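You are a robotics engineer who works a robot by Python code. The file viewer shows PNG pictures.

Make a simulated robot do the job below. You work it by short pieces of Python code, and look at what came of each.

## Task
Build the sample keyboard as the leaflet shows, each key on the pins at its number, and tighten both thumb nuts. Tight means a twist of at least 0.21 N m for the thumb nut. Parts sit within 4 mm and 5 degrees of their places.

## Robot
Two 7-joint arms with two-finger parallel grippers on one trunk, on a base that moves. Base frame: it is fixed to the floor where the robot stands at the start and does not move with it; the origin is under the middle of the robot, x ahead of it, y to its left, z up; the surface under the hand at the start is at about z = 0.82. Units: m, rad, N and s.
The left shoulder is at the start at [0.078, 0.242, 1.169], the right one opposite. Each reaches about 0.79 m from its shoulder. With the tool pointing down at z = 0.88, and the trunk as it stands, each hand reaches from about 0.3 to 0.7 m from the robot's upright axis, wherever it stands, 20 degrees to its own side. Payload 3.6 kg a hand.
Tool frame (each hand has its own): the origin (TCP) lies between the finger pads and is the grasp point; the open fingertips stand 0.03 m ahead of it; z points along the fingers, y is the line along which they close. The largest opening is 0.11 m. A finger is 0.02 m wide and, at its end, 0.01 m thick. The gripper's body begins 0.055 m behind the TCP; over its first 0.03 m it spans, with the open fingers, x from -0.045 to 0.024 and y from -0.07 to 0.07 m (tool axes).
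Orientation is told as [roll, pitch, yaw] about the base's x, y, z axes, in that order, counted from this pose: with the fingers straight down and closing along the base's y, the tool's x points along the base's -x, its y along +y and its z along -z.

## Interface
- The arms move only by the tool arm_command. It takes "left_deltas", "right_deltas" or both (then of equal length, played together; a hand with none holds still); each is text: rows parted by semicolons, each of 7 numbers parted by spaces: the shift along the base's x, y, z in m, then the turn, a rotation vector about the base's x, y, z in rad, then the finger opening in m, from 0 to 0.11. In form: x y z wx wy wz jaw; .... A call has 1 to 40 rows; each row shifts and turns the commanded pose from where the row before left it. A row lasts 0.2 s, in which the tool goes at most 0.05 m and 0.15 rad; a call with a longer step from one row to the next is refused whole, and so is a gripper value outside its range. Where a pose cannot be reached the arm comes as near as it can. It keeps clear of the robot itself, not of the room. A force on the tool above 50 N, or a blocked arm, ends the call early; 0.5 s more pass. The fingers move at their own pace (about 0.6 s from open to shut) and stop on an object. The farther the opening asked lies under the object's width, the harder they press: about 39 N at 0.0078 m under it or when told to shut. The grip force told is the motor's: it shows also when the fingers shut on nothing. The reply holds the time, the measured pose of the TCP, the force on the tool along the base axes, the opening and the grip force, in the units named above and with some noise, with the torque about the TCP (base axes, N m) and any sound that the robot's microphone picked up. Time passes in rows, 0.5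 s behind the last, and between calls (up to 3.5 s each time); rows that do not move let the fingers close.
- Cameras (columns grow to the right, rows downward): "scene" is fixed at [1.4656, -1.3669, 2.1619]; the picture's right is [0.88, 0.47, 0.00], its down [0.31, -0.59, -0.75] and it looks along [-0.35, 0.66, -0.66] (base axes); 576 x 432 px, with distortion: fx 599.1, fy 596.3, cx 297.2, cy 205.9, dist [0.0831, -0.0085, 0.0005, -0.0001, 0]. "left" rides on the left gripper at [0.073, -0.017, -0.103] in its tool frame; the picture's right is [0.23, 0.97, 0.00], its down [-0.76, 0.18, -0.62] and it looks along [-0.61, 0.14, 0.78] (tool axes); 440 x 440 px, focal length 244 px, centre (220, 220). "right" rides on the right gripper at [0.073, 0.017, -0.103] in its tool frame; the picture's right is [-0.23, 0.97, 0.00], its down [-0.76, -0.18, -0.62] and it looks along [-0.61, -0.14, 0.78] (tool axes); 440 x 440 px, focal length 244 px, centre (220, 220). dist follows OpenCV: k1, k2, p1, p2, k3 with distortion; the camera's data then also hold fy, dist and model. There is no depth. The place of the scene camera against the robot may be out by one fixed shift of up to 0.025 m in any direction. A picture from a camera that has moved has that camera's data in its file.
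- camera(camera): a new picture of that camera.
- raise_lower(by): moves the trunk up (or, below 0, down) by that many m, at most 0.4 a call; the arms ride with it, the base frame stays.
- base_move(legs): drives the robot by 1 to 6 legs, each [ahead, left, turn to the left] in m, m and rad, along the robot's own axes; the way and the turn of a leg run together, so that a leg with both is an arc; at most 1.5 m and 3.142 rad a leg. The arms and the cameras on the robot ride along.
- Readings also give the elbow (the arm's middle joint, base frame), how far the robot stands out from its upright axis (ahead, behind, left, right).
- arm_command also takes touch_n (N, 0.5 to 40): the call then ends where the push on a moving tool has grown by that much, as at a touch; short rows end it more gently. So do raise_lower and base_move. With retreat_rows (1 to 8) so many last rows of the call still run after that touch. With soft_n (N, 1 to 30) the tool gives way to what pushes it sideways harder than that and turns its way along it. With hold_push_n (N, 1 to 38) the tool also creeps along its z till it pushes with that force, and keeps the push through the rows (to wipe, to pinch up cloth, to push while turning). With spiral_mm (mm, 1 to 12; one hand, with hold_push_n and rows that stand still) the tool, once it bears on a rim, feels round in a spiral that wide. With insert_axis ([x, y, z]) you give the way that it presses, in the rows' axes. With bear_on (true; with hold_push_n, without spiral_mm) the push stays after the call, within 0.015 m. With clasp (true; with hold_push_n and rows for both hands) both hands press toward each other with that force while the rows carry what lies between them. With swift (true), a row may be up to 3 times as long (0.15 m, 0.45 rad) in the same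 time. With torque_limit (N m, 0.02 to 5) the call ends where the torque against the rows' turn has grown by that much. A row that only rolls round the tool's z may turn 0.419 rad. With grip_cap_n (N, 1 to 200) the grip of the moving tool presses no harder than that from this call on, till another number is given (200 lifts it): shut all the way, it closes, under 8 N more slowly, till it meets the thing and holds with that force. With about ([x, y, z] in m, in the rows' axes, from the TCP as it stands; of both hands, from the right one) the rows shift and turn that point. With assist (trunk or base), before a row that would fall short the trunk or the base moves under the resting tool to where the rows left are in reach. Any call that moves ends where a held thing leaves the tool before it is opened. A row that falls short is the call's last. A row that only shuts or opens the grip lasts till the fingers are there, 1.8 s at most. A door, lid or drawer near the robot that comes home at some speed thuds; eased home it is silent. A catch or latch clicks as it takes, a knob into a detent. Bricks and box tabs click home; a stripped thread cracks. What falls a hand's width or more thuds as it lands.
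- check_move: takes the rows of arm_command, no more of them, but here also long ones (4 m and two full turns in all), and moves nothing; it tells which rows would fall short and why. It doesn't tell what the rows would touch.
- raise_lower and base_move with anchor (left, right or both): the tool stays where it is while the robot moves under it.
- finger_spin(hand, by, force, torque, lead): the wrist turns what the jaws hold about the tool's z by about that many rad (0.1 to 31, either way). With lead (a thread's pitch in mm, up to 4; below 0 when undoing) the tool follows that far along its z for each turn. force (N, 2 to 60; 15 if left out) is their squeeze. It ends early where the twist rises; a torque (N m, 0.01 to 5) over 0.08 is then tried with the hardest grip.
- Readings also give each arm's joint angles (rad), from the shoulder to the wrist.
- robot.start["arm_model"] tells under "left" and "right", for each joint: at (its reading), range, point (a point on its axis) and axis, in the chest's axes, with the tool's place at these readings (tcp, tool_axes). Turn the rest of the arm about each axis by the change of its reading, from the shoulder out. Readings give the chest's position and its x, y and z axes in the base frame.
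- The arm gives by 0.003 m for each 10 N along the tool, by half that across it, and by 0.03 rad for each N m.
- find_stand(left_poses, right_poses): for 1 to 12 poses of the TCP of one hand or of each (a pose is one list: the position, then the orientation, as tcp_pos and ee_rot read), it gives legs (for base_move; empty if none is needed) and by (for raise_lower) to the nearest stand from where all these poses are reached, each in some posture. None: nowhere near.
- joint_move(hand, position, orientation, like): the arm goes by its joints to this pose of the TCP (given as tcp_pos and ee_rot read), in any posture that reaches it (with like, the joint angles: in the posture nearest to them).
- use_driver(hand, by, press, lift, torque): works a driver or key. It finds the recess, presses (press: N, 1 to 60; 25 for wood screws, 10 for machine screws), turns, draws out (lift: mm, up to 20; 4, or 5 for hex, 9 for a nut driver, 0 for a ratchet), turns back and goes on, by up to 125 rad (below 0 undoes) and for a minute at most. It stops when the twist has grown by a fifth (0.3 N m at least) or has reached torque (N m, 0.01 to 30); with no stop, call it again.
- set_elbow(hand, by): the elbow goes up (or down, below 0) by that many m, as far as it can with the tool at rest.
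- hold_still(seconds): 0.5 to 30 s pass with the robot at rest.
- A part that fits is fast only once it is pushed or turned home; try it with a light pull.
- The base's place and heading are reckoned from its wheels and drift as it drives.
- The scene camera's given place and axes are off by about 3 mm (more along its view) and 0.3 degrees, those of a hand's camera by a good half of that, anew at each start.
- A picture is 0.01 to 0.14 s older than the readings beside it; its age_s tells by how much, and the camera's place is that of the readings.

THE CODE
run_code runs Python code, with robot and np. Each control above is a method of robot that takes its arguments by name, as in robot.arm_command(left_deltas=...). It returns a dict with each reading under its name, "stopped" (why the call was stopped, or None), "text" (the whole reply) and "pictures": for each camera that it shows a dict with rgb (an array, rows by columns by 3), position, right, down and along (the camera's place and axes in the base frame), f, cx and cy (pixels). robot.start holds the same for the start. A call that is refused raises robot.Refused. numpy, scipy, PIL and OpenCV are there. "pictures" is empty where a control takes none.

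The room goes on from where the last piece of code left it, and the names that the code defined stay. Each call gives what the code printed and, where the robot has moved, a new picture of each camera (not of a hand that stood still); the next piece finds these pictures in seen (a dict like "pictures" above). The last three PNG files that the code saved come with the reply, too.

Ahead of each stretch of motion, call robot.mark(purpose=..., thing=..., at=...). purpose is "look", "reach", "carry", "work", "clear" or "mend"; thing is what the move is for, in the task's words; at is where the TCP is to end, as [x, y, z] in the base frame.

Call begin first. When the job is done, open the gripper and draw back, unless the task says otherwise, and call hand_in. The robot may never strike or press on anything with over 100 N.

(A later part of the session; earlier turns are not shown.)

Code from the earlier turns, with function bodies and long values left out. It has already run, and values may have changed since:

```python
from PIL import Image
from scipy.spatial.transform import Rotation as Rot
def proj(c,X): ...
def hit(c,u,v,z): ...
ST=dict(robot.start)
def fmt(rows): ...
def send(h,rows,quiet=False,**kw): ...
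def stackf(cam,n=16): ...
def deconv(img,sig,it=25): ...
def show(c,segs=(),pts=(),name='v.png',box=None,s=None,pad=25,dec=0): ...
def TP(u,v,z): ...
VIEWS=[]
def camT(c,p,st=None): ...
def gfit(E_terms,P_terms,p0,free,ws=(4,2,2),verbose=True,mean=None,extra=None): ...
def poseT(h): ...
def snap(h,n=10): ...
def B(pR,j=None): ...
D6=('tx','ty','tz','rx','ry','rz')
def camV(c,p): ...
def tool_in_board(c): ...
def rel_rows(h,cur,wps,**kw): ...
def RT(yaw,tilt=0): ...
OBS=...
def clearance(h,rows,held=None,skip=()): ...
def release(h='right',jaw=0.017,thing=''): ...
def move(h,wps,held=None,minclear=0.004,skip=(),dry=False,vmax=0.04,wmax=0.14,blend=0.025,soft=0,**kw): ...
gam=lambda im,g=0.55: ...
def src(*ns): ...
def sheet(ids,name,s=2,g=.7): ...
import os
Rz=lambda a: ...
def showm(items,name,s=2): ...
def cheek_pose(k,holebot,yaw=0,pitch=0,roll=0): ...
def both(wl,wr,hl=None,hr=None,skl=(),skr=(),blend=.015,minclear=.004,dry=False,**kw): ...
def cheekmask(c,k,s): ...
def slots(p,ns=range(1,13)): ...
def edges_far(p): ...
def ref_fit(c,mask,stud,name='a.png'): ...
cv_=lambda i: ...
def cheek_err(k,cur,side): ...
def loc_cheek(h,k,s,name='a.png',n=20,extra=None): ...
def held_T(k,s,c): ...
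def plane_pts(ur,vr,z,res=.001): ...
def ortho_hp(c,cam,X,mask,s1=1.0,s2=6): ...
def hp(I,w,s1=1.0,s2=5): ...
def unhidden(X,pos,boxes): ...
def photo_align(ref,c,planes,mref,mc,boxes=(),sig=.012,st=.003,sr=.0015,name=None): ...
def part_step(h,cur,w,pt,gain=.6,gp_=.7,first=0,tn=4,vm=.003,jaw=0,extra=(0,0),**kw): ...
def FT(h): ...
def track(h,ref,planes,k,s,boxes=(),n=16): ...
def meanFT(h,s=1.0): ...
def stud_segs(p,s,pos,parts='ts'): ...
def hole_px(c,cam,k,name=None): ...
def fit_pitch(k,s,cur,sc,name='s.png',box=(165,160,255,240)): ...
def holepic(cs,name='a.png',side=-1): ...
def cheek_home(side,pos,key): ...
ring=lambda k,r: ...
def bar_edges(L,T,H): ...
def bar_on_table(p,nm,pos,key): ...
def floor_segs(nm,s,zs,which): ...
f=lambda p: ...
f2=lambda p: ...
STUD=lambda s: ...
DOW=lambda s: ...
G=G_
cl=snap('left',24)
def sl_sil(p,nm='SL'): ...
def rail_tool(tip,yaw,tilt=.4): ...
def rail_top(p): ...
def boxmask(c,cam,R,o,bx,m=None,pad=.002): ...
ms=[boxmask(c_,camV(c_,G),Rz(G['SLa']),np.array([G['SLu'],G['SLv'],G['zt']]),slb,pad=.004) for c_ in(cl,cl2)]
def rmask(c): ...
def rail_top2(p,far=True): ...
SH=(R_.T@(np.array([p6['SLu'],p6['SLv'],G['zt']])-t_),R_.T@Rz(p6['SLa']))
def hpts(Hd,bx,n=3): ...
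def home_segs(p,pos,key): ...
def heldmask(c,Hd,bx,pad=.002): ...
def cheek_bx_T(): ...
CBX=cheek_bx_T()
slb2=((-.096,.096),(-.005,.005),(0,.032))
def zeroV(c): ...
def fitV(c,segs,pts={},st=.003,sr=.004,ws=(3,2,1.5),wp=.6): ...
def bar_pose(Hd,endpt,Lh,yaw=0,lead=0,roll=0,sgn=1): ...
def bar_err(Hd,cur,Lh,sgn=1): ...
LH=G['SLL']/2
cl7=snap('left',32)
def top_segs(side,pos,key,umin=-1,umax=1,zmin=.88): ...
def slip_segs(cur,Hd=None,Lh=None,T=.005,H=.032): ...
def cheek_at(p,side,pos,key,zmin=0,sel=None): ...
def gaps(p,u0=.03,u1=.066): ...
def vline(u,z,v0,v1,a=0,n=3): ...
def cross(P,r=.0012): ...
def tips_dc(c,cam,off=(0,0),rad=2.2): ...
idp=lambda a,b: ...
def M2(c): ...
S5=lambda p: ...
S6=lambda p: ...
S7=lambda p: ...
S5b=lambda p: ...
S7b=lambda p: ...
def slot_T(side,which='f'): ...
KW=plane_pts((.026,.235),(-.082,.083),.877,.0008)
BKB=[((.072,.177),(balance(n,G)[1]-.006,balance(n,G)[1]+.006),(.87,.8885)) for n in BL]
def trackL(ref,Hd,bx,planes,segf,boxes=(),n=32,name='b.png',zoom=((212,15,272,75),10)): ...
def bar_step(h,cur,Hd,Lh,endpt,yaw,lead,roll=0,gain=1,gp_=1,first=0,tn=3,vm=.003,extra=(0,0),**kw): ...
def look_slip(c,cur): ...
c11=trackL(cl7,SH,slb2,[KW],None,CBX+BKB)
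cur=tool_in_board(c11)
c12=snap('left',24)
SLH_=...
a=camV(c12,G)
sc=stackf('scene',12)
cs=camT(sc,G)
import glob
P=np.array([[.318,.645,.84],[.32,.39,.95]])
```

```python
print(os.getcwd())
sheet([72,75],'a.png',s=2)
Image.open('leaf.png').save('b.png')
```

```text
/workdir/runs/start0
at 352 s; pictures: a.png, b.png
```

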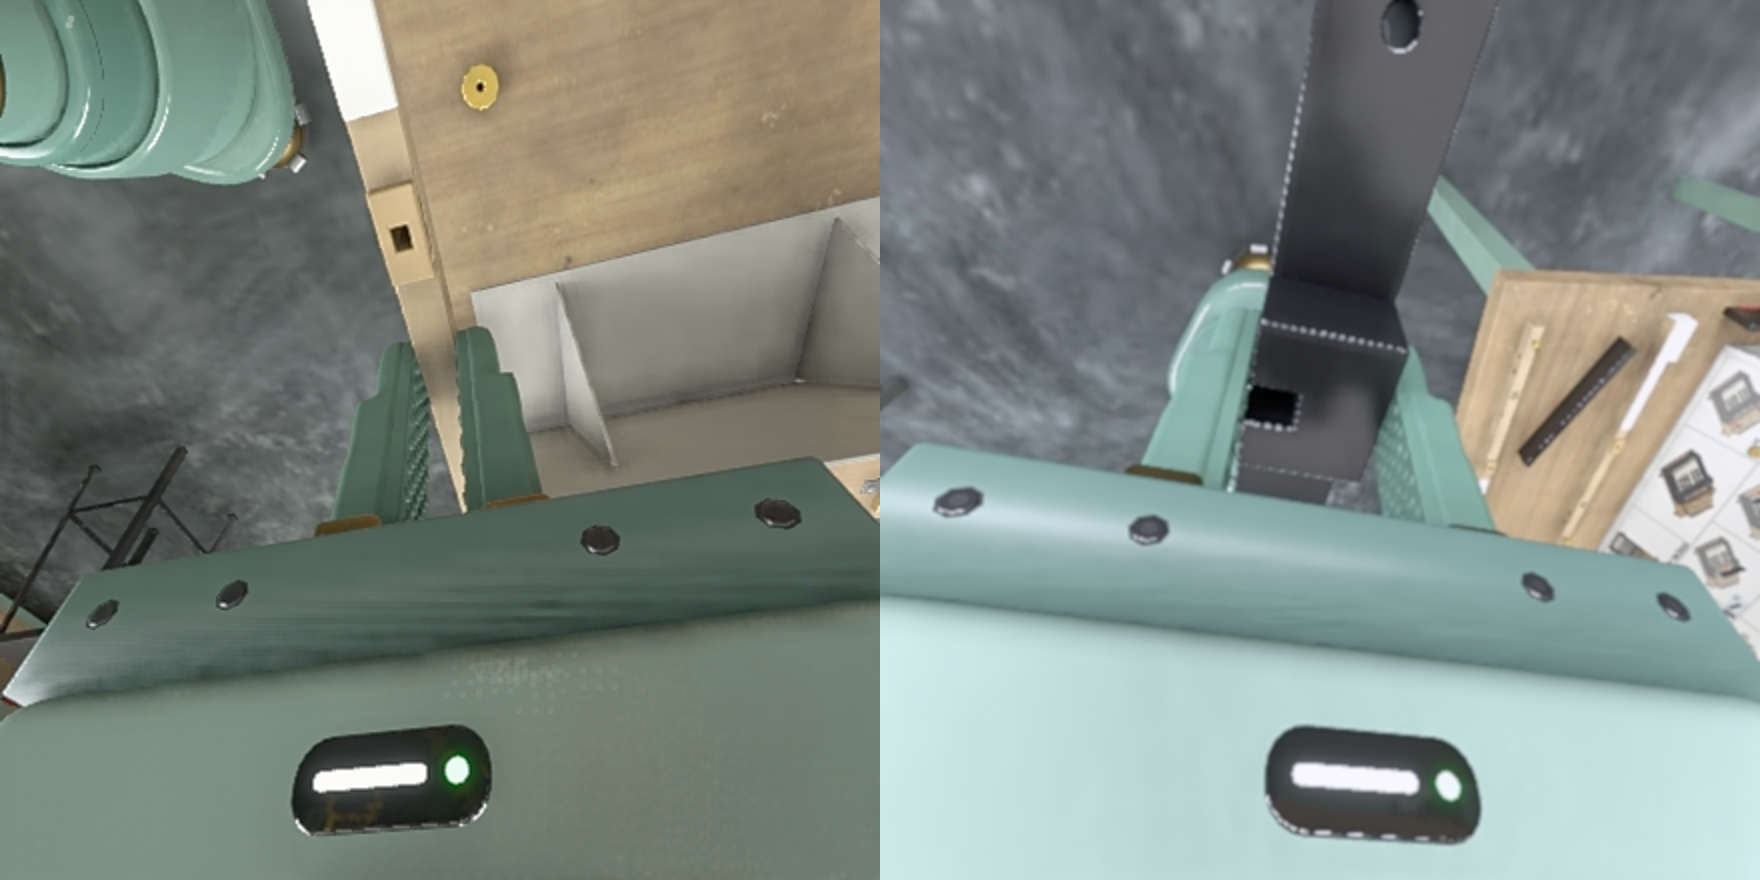

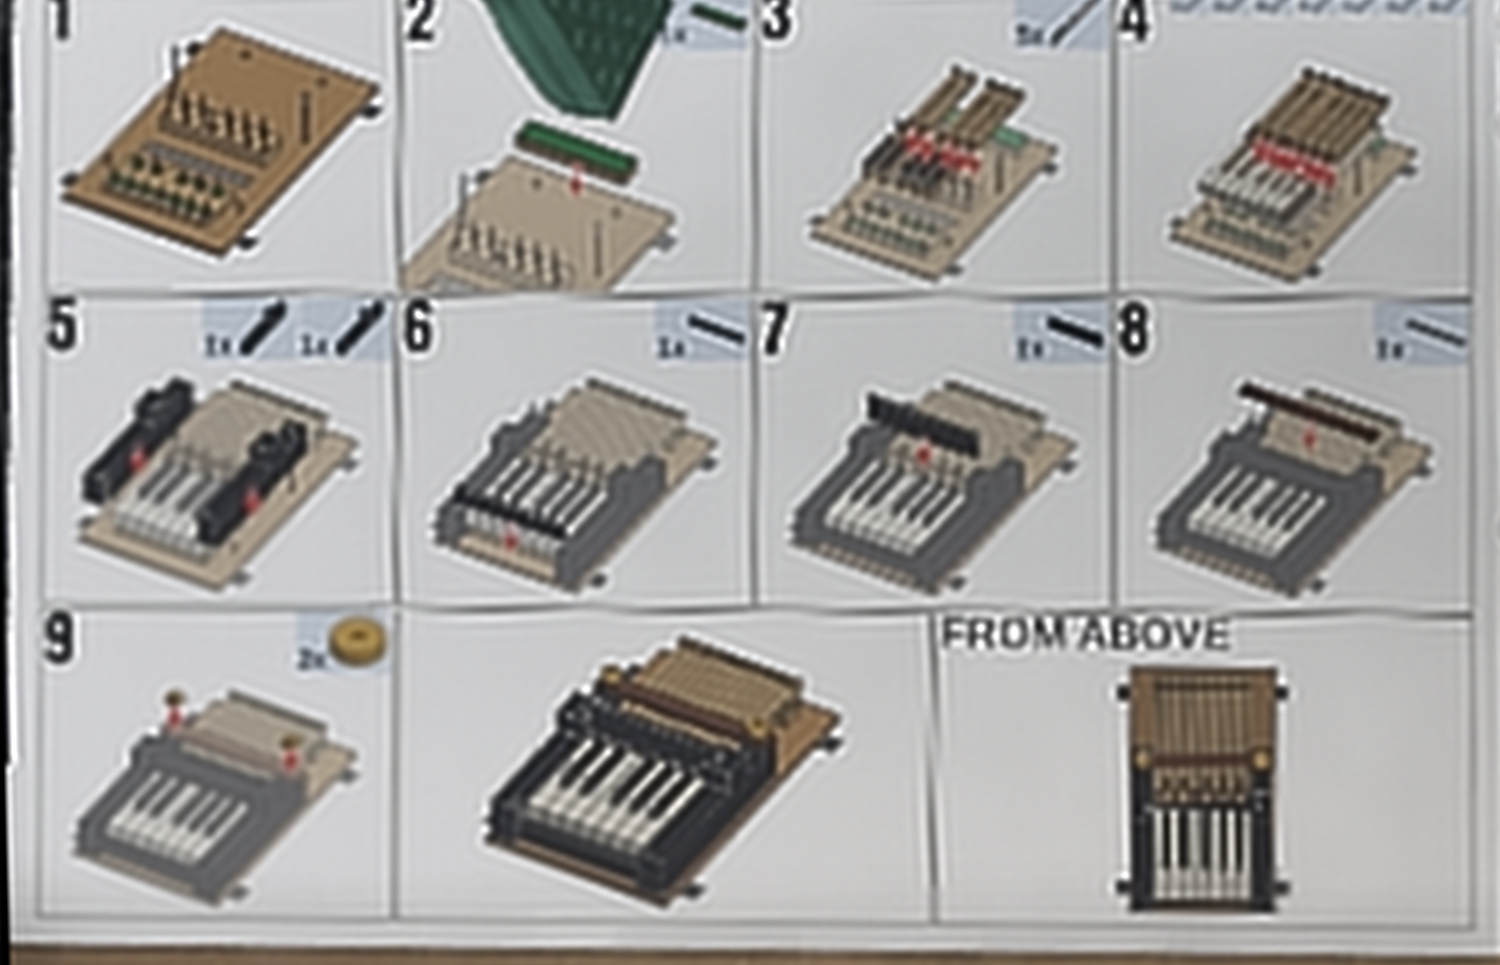

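```python
pl,Rl=poseT('left')
wl=[B((pl+[0,0,.035],Rl),.018),B(((.07,.16,.975),RT(-1.2,.07)),.024),B(((.15,.40,.975),RT(-.5,.2)),.03),B(((.235,.575,.955),RT(0,.3)),.03)]
robot.mark(purpose='reach',thing='name board',at=TP(.275,.645,.875).tolist())
r=move('left',wl)
f1=snap('left',32); zeroV(f1); f1['dc']=deconv(f1['flt'],1.0,12).astype(float)
G.update(FBu=.318,FBv=.645,FBa=0.,FBL=.191,FBT=.01,FBH=.04)
a=camV(f1,G); show({**a,'rgb':gam(f1['dc'],.6)},[],name='a.png',box=(0,0,440,280),s=3)
show({**a,'rgb':gam(f1['dc'],.6)},bar_on_table(G,'FB',a['position'],'f1'),name='b.png',box=(0,0,440,280),s=3)
```

```text
17 rows: every row is in reach
clear(mm,row): {'hand-leaf': (48, 17), 'hand-keys': (11, 1), 'hand-CL': (41, 2)}
left t 356.1 pos [0.7886, 0.4229, 0.954] rot [0.002, -0.301, -0.354] F [-0.1, 0.1, 0.5] T [0.04, -0.01, 0.01] gap 0.0297 grip 0.1 stopped: None
    left joints allow a turn about the tool's z of: [3.491, -2.443] | stops so far: 1, the hardest at 63 N
elbow [-0.1   0.61  1.21] arm axis to leaflet 0.216 q [1.311, 1.283, -1.48, 1.527, 1.73, -1.201, 0.579]
view 151
at 356 s; pictures: scene, left, a.png, b.png
```

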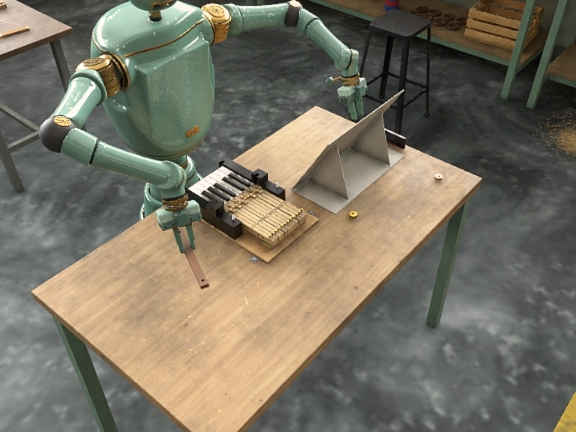

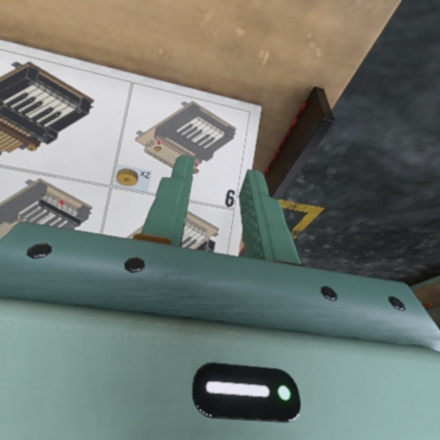

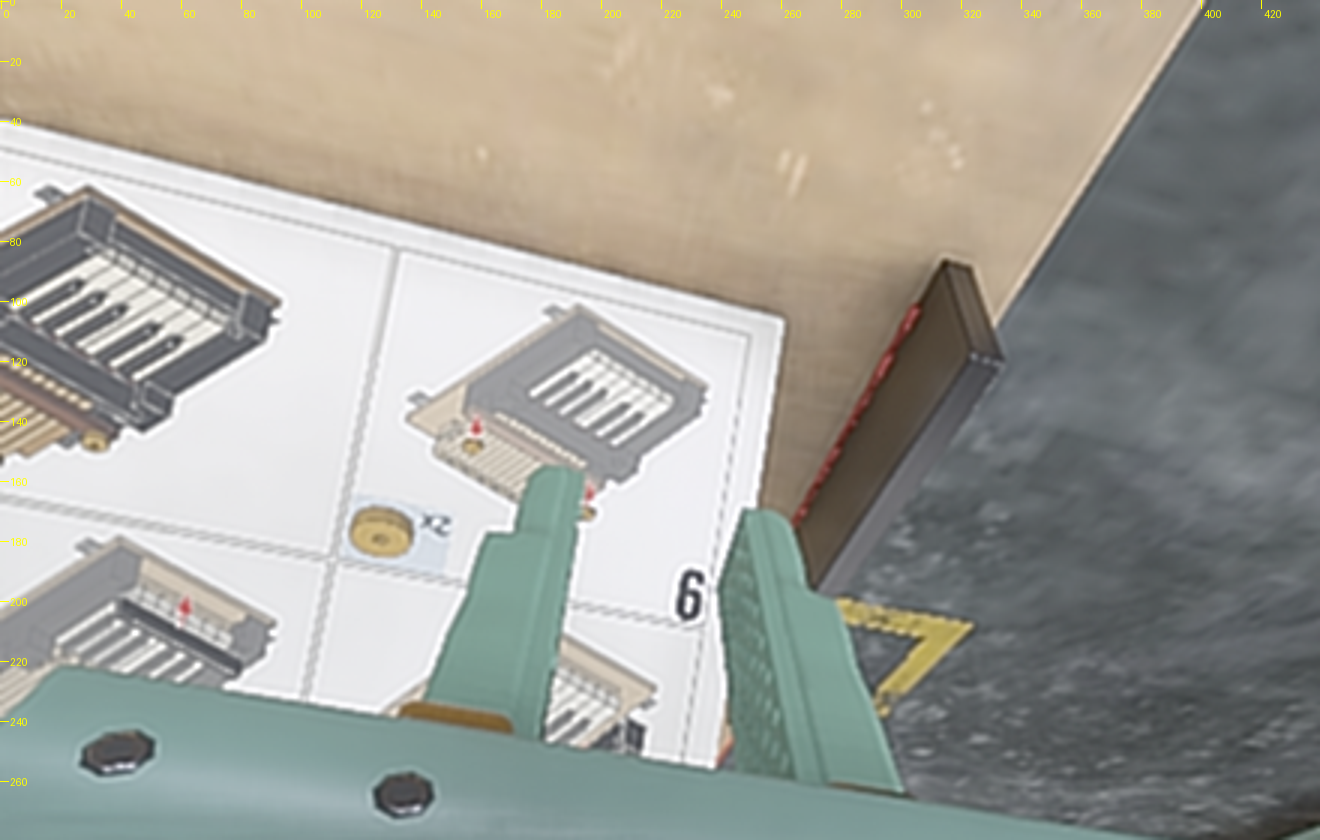

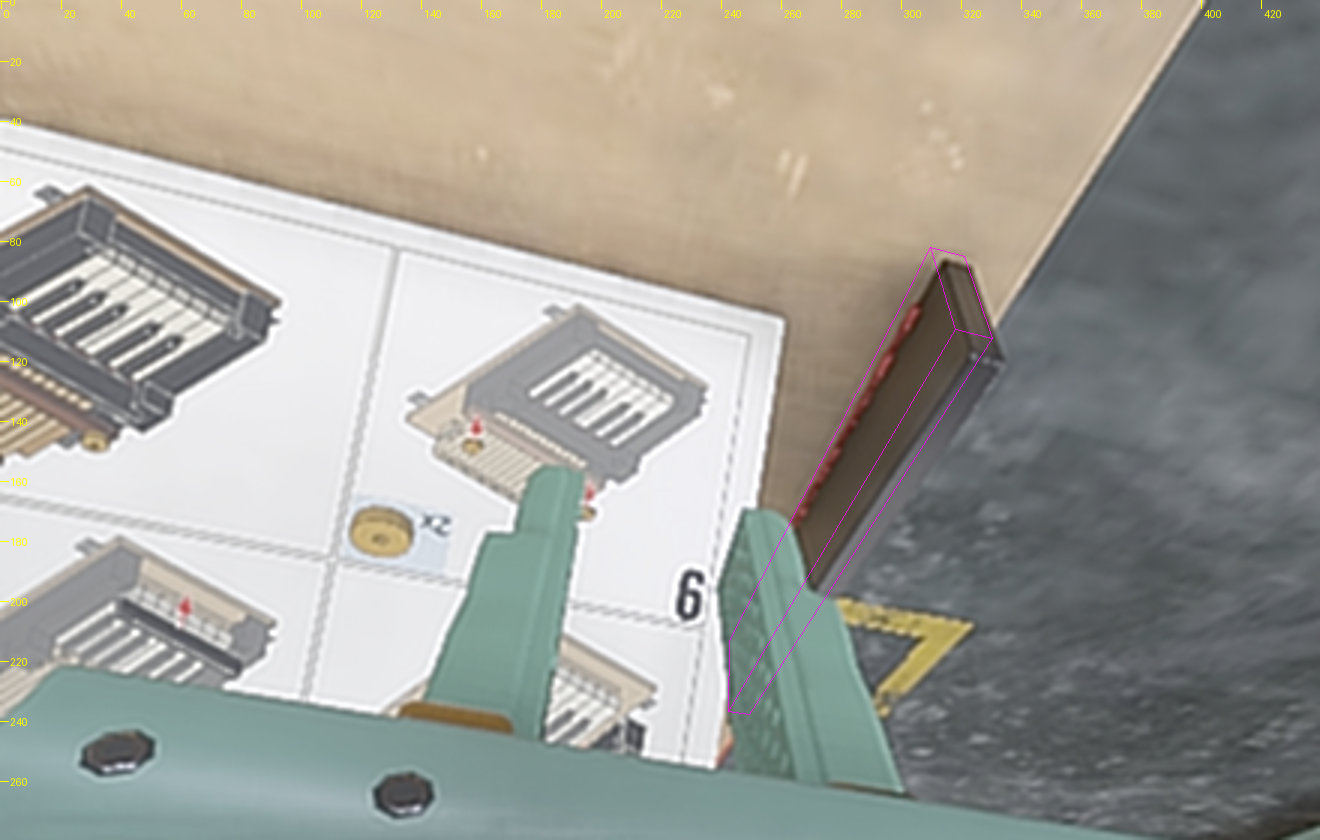

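```python
def zoomrot(c,box,s,rot=0,g=.6,key='dc'):
    im=Image.fromarray(gam(c[key],g)).crop(box).resize(((box[2]-box[0])*s,(box[3]-box[1])*s),Image.BICUBIC); return im.rotate(rot,expand=True)
i1=zoomrot(f1,(0,55,100,160),8,180); i2=zoomrot(f1,(255,80,345,205),7,0,.5)
im=Image.new('RGB',(i1.width+i2.width,max(i1.height,i2.height))); im.paste(i1,(0,0)); im.paste(i2,(i1.width,0)); im.save('a.png')
i3=zoomrot({'dc':deconv(VIEWS[75]['flt'],1.0,12)},(400,135,440,185),12,0,.6); i3.save('b.png')
a=camV(f1,G)
print(hit(a,(314.3,86.0),G['zt']),hit(a,(323,88.5),G['zt']),hit(a,(261.5,105.5),G['zt']+.002))
```

```text
Traceback (most recent call last):
  File "code207", line 7, in <module>
    print(hit(a,(314.3,86.0),G['zt']),hit(a,(323,88.5),G['zt']),hit(a,(261.5,105.5),G['zt']+.002))
          ~~~^^^^^^^^^^^^^^^^^^^^^^^^
TypeError: hit() missing 1 required positional argument: 'z'
at 356 s; pictures: a.png, b.png
```

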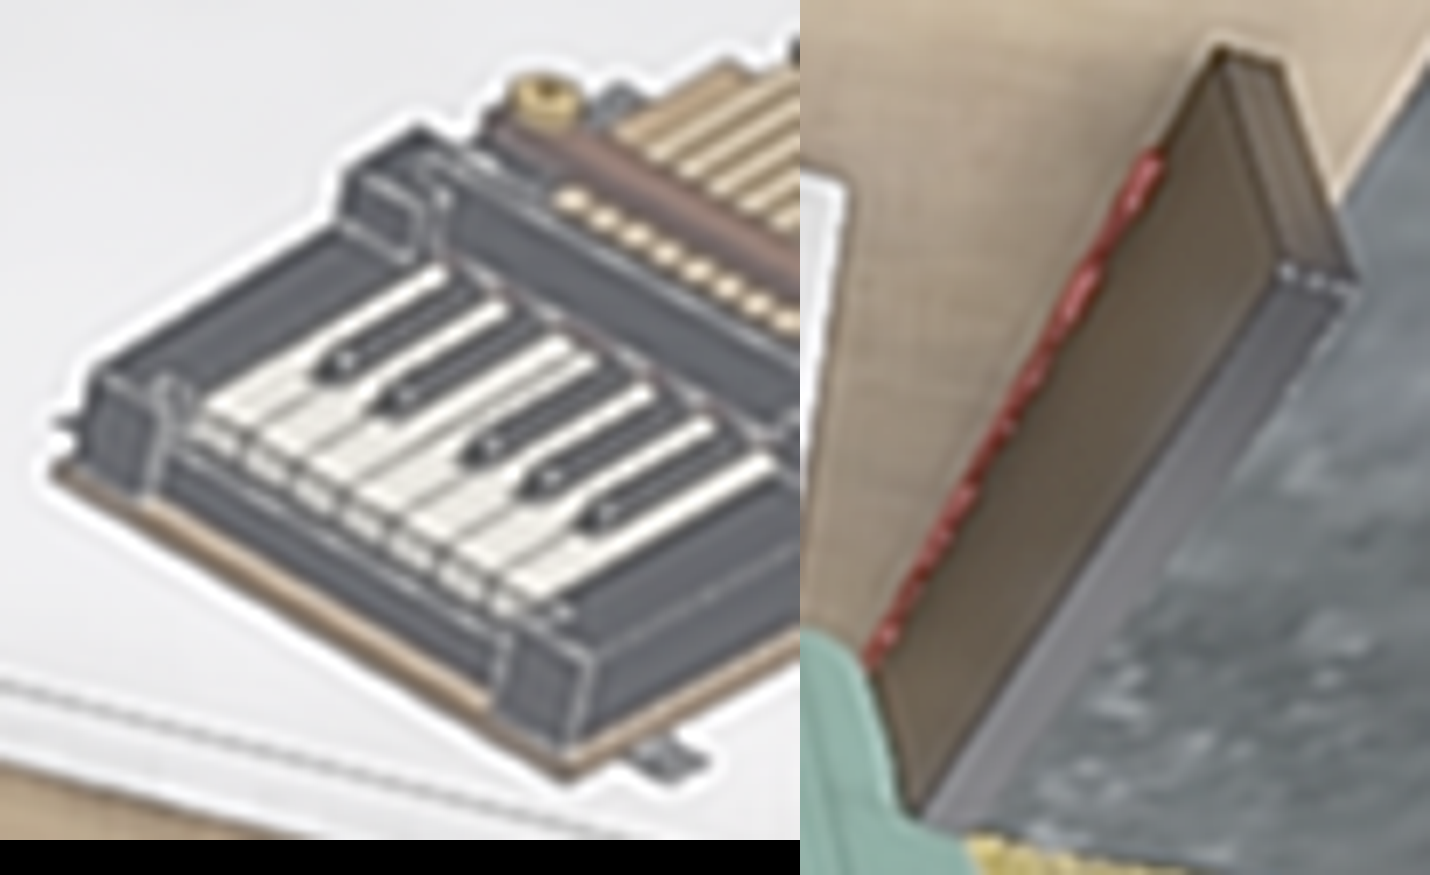

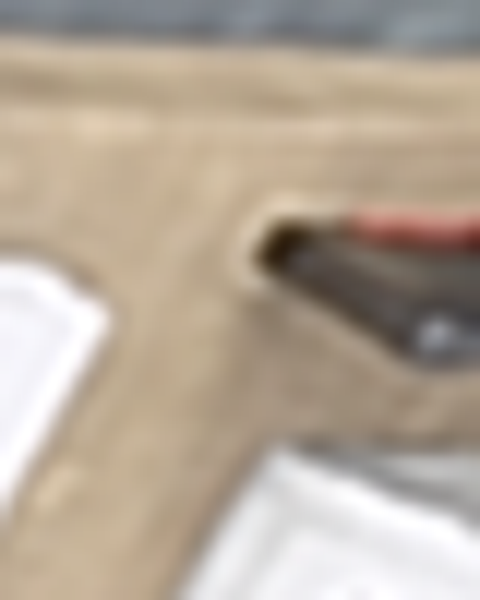

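```python
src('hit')
f1['mask2']=f1['mask'].copy()
PL2=plane_pts((.11,.225),(.44,.655),G['zt'])
zeroV(f1); G.update(photo_align(cl,f1,[PL2],ms[0],f1['mask2'],name='b.png',sr=.004))
a=camV(f1,G)
print(hit(a,314.3,86.0,G['zt']),hit(a,323,88.5,G['zt']),hit(a,261.5,105.5,G['zt']+.002))
def FBc(p):
    R=Rz(p['FBa']); o=np.array([p['FBu'],p['FBv'],p['zt']]); L,T,H=p['FBL']/2,p['FBT']/2,p['FBH']; f=lambda x,y,z:o+R@[x,y,z]; return f,L,T,H
def fbp(p): f,L,T,H=FBc(p); return [f(-L,-T,0),f(-L,T,0),f(-L,-T,H),f(-L,T,H)]
def fbs(p): f,L,T,H=FBc(p); return [f(L,-T,0),f(L,T,H)]
pf=gfit([],[(lambda p:camV(f1,p),fbp,[(314.0,86.0),(323.2,88.6),(323.0,117.8),(334.3,120.3)],1)],G,{'FBu':.01,'FBv':.01,'FBT':.001,'FBH':.005})
def fb_sil(p):
    f,L,T,H=FBc(p); return [(f(-L,-T,0),f(-L,T,0)),(f(-L,T,0),f(-L,T,H)),(f(-L,T,H),f(0.01,T,H)),(f(-L,-T,H),f(0.01,-T,H)),(f(-L,-T,0),f(-L+.012,-T,0))]
def fb_sc(p):
    f,L,T,H=FBc(p); return [(f(.01,T,H),f(L,T,H)),(f(.01,-T,H),f(L,-T,H)),(f(.02,-T,0),f(L,-T,0)),(f(L,-T,0),f(L,-T,H))]
pf=gfit([(lambda p:camV(f1,p),fb_sil,1)],[(lambda p:camV(f1,p),fbp,[(314.0,86.0),(323.2,88.6),(323.0,117.8),(334.3,120.3)],1)],pf,{'FBu':.01,'FBv':.01,'FBT':.001,'FBH':.005,'FBa':.05},ws=(5,3,1.5))
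showm([({**a,'flt':f1['dc']},bar_on_table(pf,'FB',a['position'],'f1b'),(255,80,345,205),6),(cs,bar_on_table(pf,'FB',cs['position'],'scfb'),(375,115,420,160),14)],'a.png'); os.remove('_t.png')
```

```text
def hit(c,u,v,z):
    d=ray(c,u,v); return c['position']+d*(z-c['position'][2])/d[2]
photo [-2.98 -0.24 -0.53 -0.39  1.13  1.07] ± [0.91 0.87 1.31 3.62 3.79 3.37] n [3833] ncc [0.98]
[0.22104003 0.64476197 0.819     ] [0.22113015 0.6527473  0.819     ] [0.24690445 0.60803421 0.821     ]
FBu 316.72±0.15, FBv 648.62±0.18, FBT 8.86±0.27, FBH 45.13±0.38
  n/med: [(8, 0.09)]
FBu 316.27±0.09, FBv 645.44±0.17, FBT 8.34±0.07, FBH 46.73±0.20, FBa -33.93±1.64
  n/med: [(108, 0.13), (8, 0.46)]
at 356 s; pictures: b.png, a.png
```

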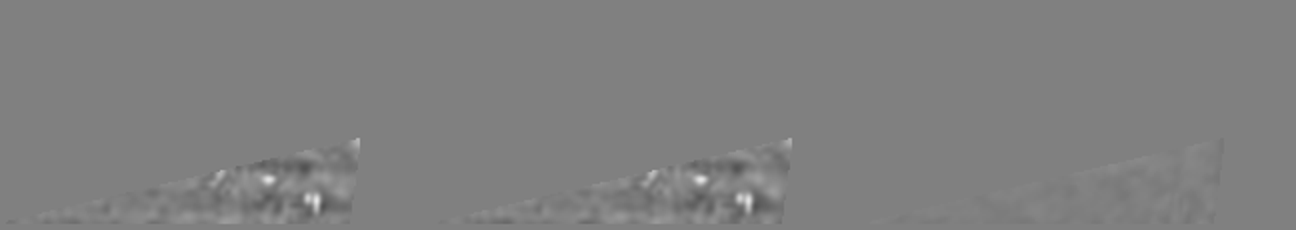

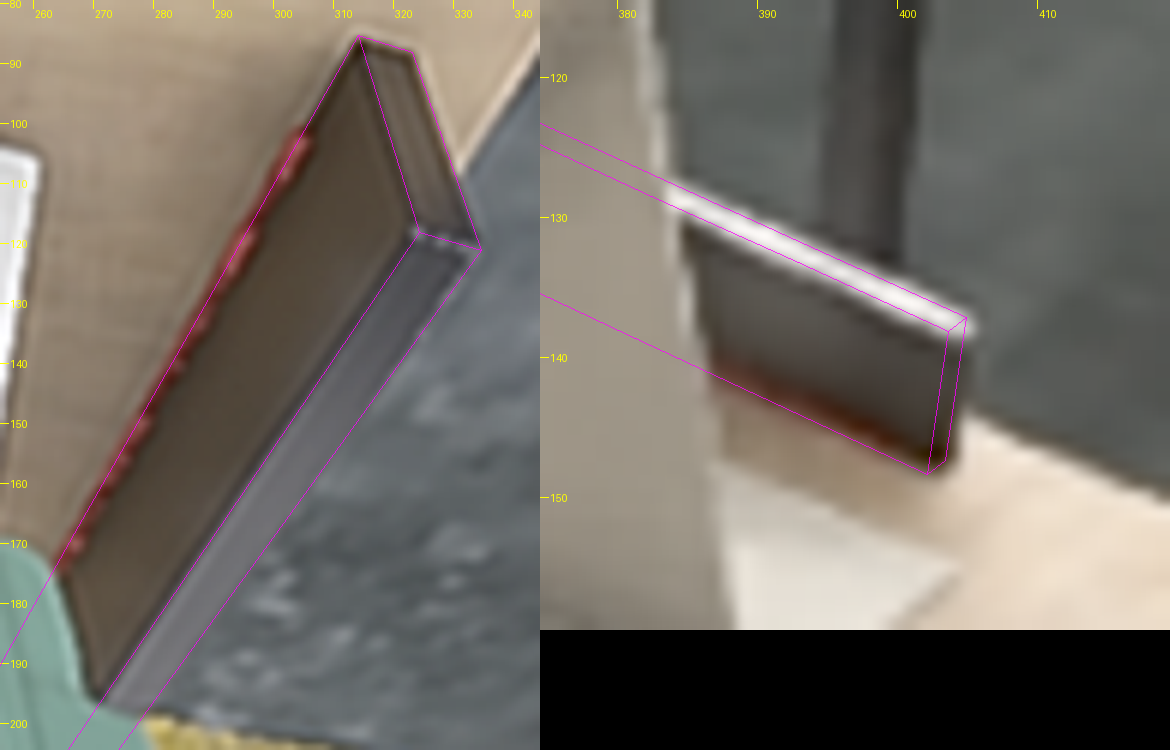

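```python
for k in('FBu','FBv','FBa','FBH'): G[k]=pf[k]
G['FBT']=.009; G['FBH']=.046
f_,L_,T_,H_=FBc(G); tip=f_(-L_+.055,0,H_-.015); wg=rail_tool(tip,G['FBa'],.3); print(wg[0])
cur=tool_in_board(f1); pl,Rl=poseT('left'); curm=((cur[0]+pl)/2,Rl)
rows=rel_rows('left',curm,[(wg[0]+[-.004,0,.05],wg[1],.024),(wg[0]+[0,0,.012],wg[1],.024)],vmax=.03,blend=.012)+[[0,0,-.008,0,0,0,.024],[0,0,-.004,0,0,0,.024]]
print(np.round(rows,4)); print(robot.check_move(left_deltas=fmt(rows))['text']); clearance('left',rows,None,skip=('fall',))
```

```text
[0.26693407 0.64711156 0.87866009]
[[ 0.0076  0.0087 -0.0036 -0.0003  0.0004 -0.0045  0.0291]
 [ 0.0153  0.0173 -0.0072 -0.0006  0.0007 -0.0089  0.0274]
 [ 0.0153  0.0173 -0.0072 -0.0006  0.0007 -0.0089  0.0256]
 [ 0.0129  0.014  -0.0103 -0.0005  0.0007 -0.0082  0.024 ]
 [ 0.0037  0.001  -0.0223  0.      0.      0.      0.024 ]
 [ 0.0012 -0.0004 -0.012   0.      0.      0.      0.024 ]
 [ 0.      0.     -0.008   0.      0.      0.      0.024 ]
 [ 0.      0.     -0.004   0.      0.      0.      0.024 ]]
every row is in reach
clear(mm,row): {'hand-leaf': (3, 8)}
at 356 s; pictures: scene
```

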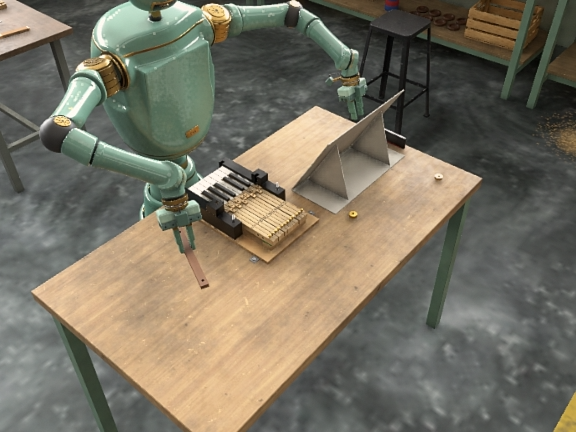

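```python
r=send('left',rows[:6])
f2=snap('left',32); f2['dc']=deconv(f2['flt'],1.0,12).astype(float)
fbb=((-.096,.096),(-.0045,.0045),(0,.046))
def fmask(c): return boxmask(c,camV(c,G),Rz(G['FBa']),np.array([G['FBu'],G['FBv'],G['zt']]),fbb,pad=.005)
for j,a_ in enumerate(D6): G['V%d'%f2['id']+a_]=G['V%d'%f1['id']+a_] if j<3 else 0.
PL3=plane_pts((.13,.243),(.46,.662),G['zt'],.0008)
G.update(photo_align(f1,f2,[PL3],fmask(f1),fmask(f2),name='b.png',sr=.004))
a=camV(f2,G); show({**a,'rgb':gam(f2['dc'],.6)},bar_on_table(G,'FB',a['position'],'f2'),name='a.png',box=(100,0,360,280),s=4); print(tool_in_board(f2)[0]); FT('left')
```

```text
left t 358.5 pos [0.8457, 0.4834, 0.8929] rot [-0.001, -0.303, -0.382] F [0.4, -0.2, 0.3] T [-0.01, 0.01, 0.03] gap 0.0244 grip 0.0 stopped: None
    left joints allow a turn about the tool's z of: [2.967, -2.967] | stops so far: 1, the hardest at 63 N
view 152
photo [-1.69 -0.91 -0.71 -0.08  0.51 -0.4 ] ± [0.72 0.68 1.08 3.71 3.84 3.06] n [4433] ncc [0.94]
[0.26557636 0.64976516 0.89133055]
force [ 0.4 -0.1  0.3] torque [-0.01  0.01  0.03]
at 359 s; pictures: scene, left, b.png, a.png
```

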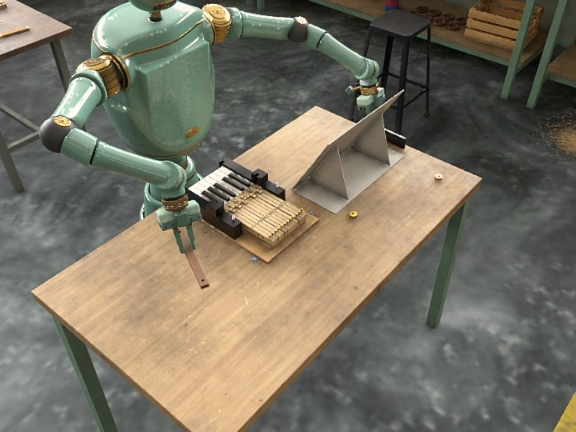

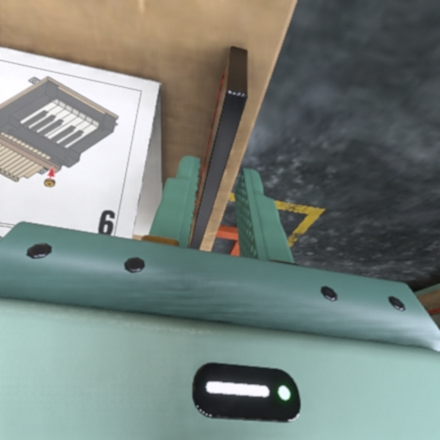

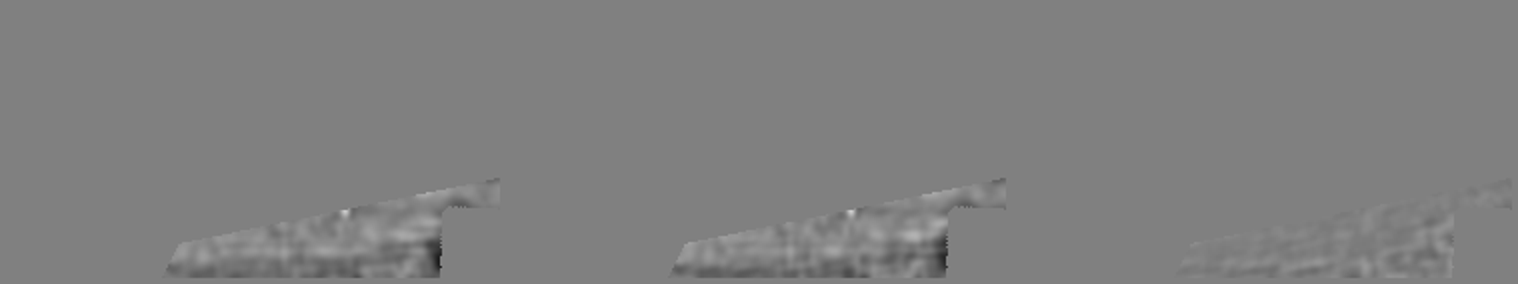

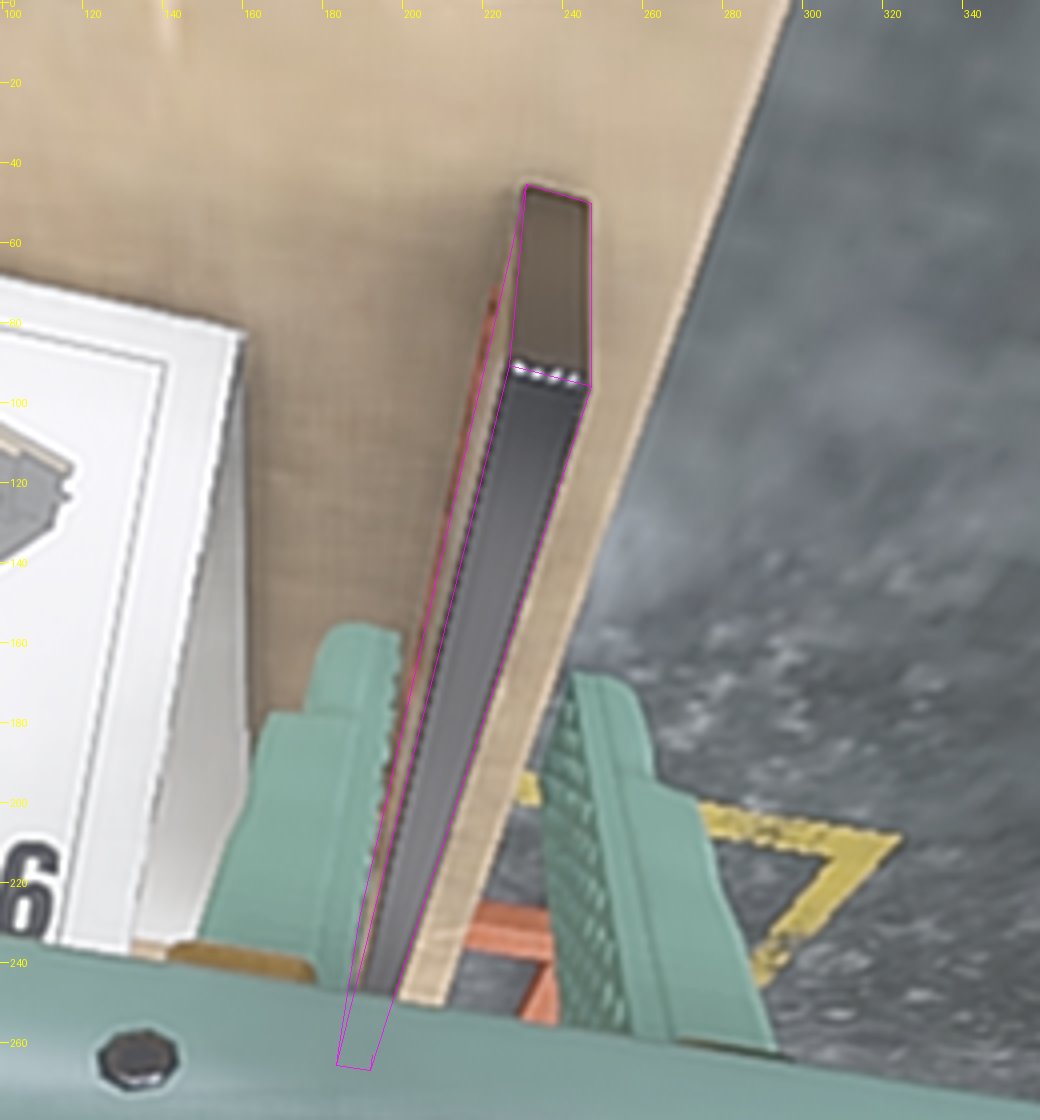

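```python
cur=tool_in_board(f2)
rows=rel_rows('left',cur,[(wg[0]+[0,0.0003,.005],wg[1],.02)],n=1)+[[0,0,-.005,0,0,0,.02]]
r=send('left',rows,touch_n=6)
f3=snap('left',32); f3['dc']=deconv(f3['flt'],1.0,12).astype(float)
for j,a_ in enumerate(D6): G['V%d'%f3['id']+a_]=G['V%d'%f2['id']+a_] if j<3 else 0.
def fb_near(p):
    f,L,T,H=FBc(p); return [(f(-L,-T,0),f(-L,T,0)),(f(-L,T,0),f(-L,T,H)),(f(-L,T,H),f(0.01,T,H)),(f(-L,-T,H),f(0.01,-T,H)),(f(-L,-T,0),f(-L,-T,H))]
G.update(photo_align(f2,f3,[PL3],fmask(f2),fmask(f3),sr=.004))
a=camV(f3,G); show({**a,'rgb':gam(f3['dc'],.6)},bar_on_table(G,'FB',a['position'],'f2'),name='a.png',box=(100,0,360,280),s=3); print(tool_in_board(f3)[0],wg[0]); FT('left')
```

```text
left t 359.5 pos [0.847, 0.4796, 0.8801] rot [-0.004, -0.297, -0.379] F [-0.1, -0.5, 0.5] T [0.0, 0.02, -0.01] gap 0.0202 grip 0.1 stopped: None
    left joints allow a turn about the tool's z of: [2.967, -2.967] | stops so far: 1, the hardest at 63 N
view 153
photo [-2.43 -1.11 -0.54 -0.3   0.77 -0.37] ± [0.68 0.64 1.   3.74 3.85 3.12] n [4177] ncc [0.97]
[0.26737121 0.64615587 0.87925236] [0.26693407 0.64711156 0.87866009]
force [ 0.1 -0.5  0.5] torque [-0.01  0.02 -0.01]
at 360 s; pictures: scene, left, a.png
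```

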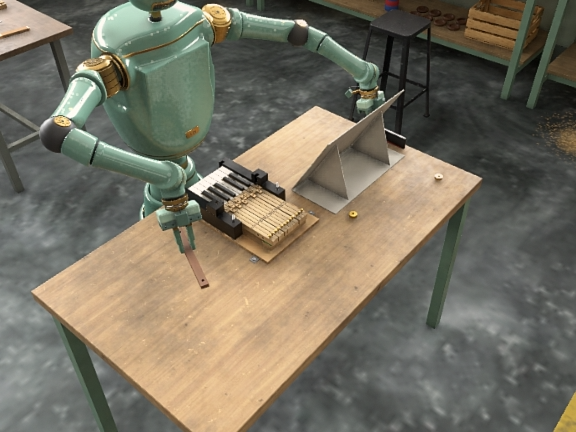

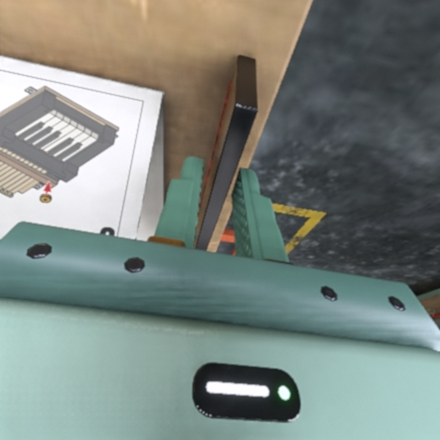

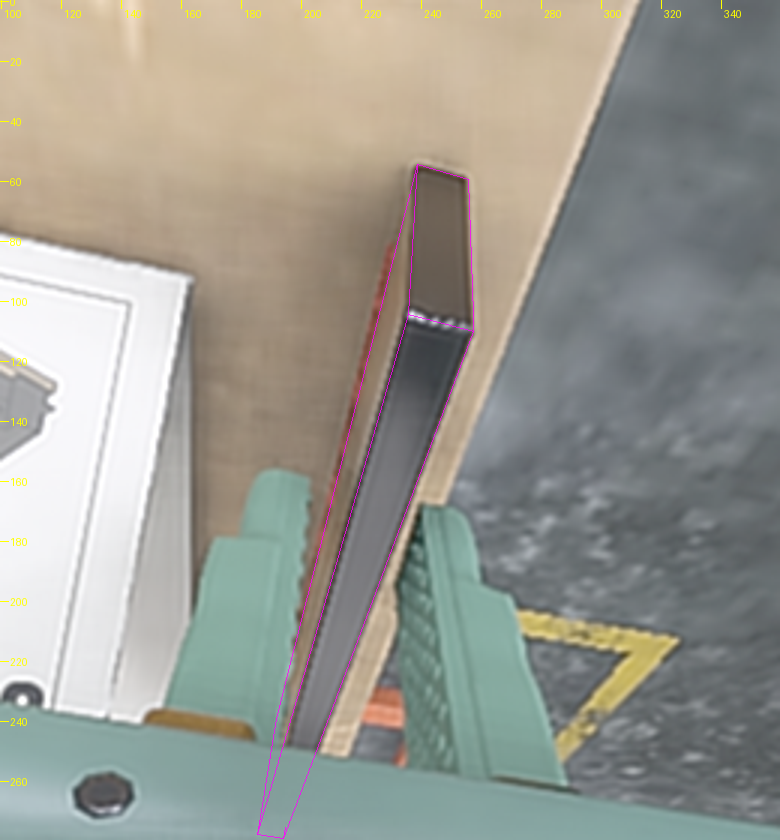

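```python
r=send('left',[[0,0,0,0,0,0,0]])
f4=snap('left',32); f4['dc']=deconv(f4['flt'],1.0,12).astype(float)
for j,a_ in enumerate(D6): G['V%d'%f4['id']+a_]=G['V%d'%f3['id']+a_]
G.update(photo_align(f3,f4,[PL3],fmask(f3),fmask(f4),sr=.004)); FT('left')
a=camV(f4,G); show({**a,'rgb':gam(f4['dc'],.6)},bar_on_table(G,'FB',a['position'],'f2'),name='a.png',box=(190,40,290,200),s=7); print(tool_in_board(f4)[0])
```

```text
left t 360.1 pos [0.8461, 0.4805, 0.8798] rot [-0.004, -0.297, -0.379] F [-0.2, 0.1, 0.0] T [0.0, 0.01, 0.02] gap 0.0089 grip 39.3 stopped: None
    left joints allow a turn about the tool's z of: [2.967, -2.967] | stops so far: 1, the hardest at 63 N
view 154
photo [-2.63 -0.93 -0.33 -0.03  0.71 -0.54] ± [0.66 0.62 0.96 3.72 3.84 3.06] n [4638] ncc [0.97]
force [-0.2  0.   0. ] torque [-0.    0.01  0.02]
[0.26764075 0.64547676 0.87887625]
at 360 s; pictures: scene, left, a.png
```

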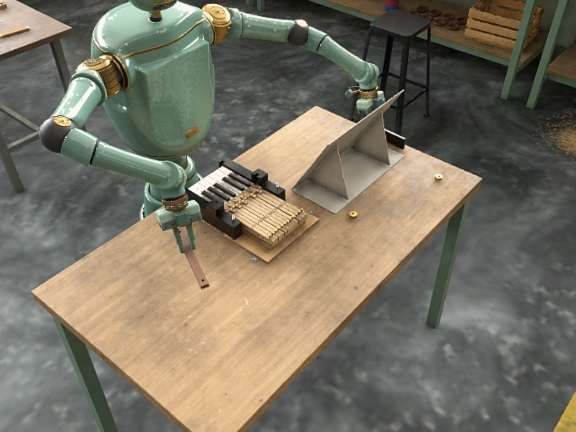

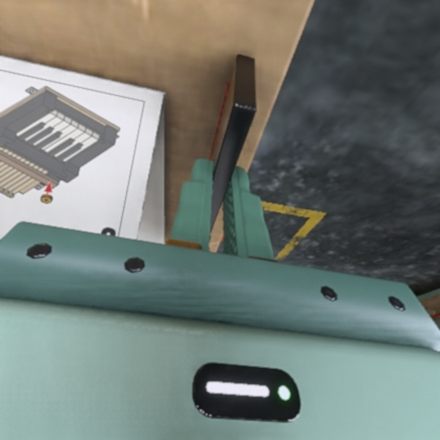

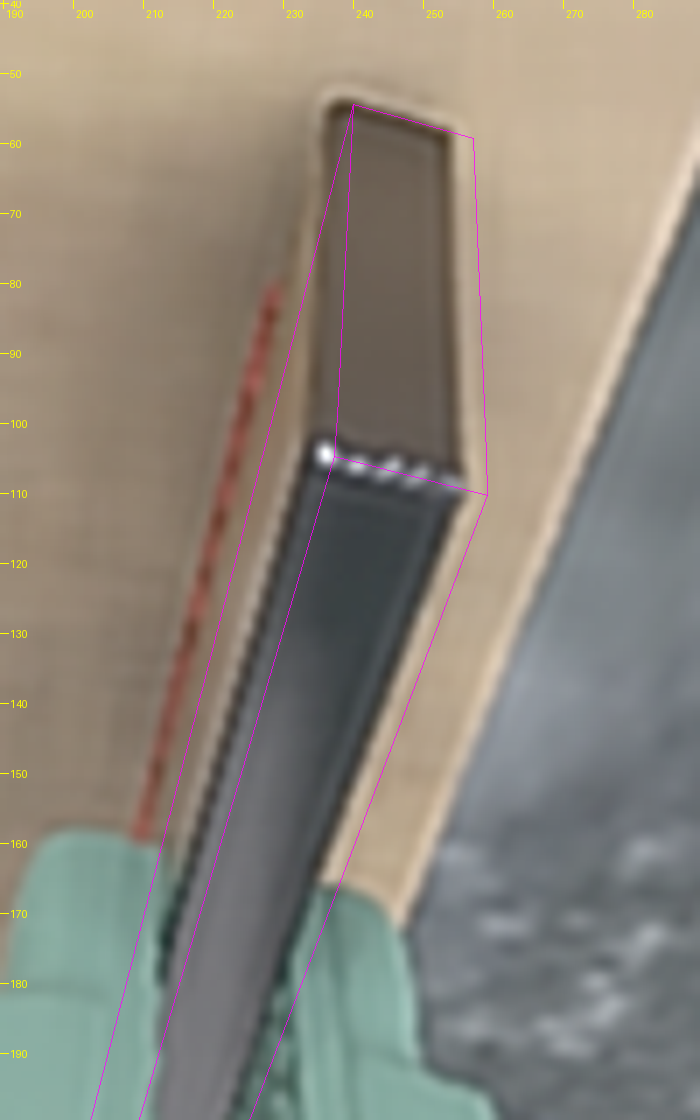

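```python
m4={**f4,'mask':f4['mask']}
p7=gfit([(lambda p:camV(m4,p),fb_near,1)],[],{**G,'FBv':G['FBv']-.0016,'FBu':G['FBu']+.0002},{'FBu':.003,'FBv':.003,'FBa':.006,'FBT':.001},ws=(3,2,1.5))
t_,R_=tool_in_board(f4); FH=(R_.T@(np.array([p7['FBu'],p7['FBv'],G['zt']])-t_),R_.T@Rz(p7['FBa']+np.pi)); print('board in hand',FH[0],Rot.from_matrix(RT(np.pi,.3)@FH[1]).as_euler('xyz'))
a=camV(f4,G); show({**a,'rgb':gam(f4['dc'],.6)},bar_on_table(p7,'FB',a['position'],'f2'),name='a.png',box=(190,40,290,200),s=7)
FBP=hpts(FH,((-.096,.096),(-.006,.006),(0,.046))); OBS.pop('fall',None)
print(slot_T(1,'t')*1000,slot_T(-1,'t')*1000)
pl,Rl=poseT('left')
wh=bar_pose(FH,(.1826,.0955,.926),LH,yaw=-.003,lead=.03); print(wh[0])
wl=[B((pl+[-.005,0,.03],Rl),0),B(((.19,.648,.975),RT(-.03,.3)),0),B(((.125,.60,1.0),RT(-.35,.3)),0),B(((.125,.42,1.005),RT(-1.1,.3)),0),B(((.17,.2,1.005),RT(-1.55,.3)),0),B((wh[0]+[0,.01,.016],wh[1]),0),B(wh,0)]
move('left',wl,held=FBP,dry=True,blend=.02)
```

```text
FBu 316.08±0.05, FBv 643.82±0.17, FBa -32.66±1.90, FBT 9.37±0.03
  n/med: [(87, 0.15)]
board in hand [-0.02894082  0.00047374  0.07139162] [-0.0072046   0.004573    0.00239932]
[182.71352635  97.33059799   0.        ] [181.72562997 -96.80737926   0.        ]
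[0.1825414  0.05017344 0.98725437]
22 rows: every row is in reach
clear(mm,row): {'hand-leaf': (14, 1), 'held-leaf': (6, 5), 'held-pins': (40, 22), 'held-keys': (38, 22), 'held-CR': (46, 22), 'held-CRb': (17, 22), 'held-CL': (40, 22), 'held-CLb': (11, 22)}
NOT MOVED
at 360 s; pictures: scene, a.png
```

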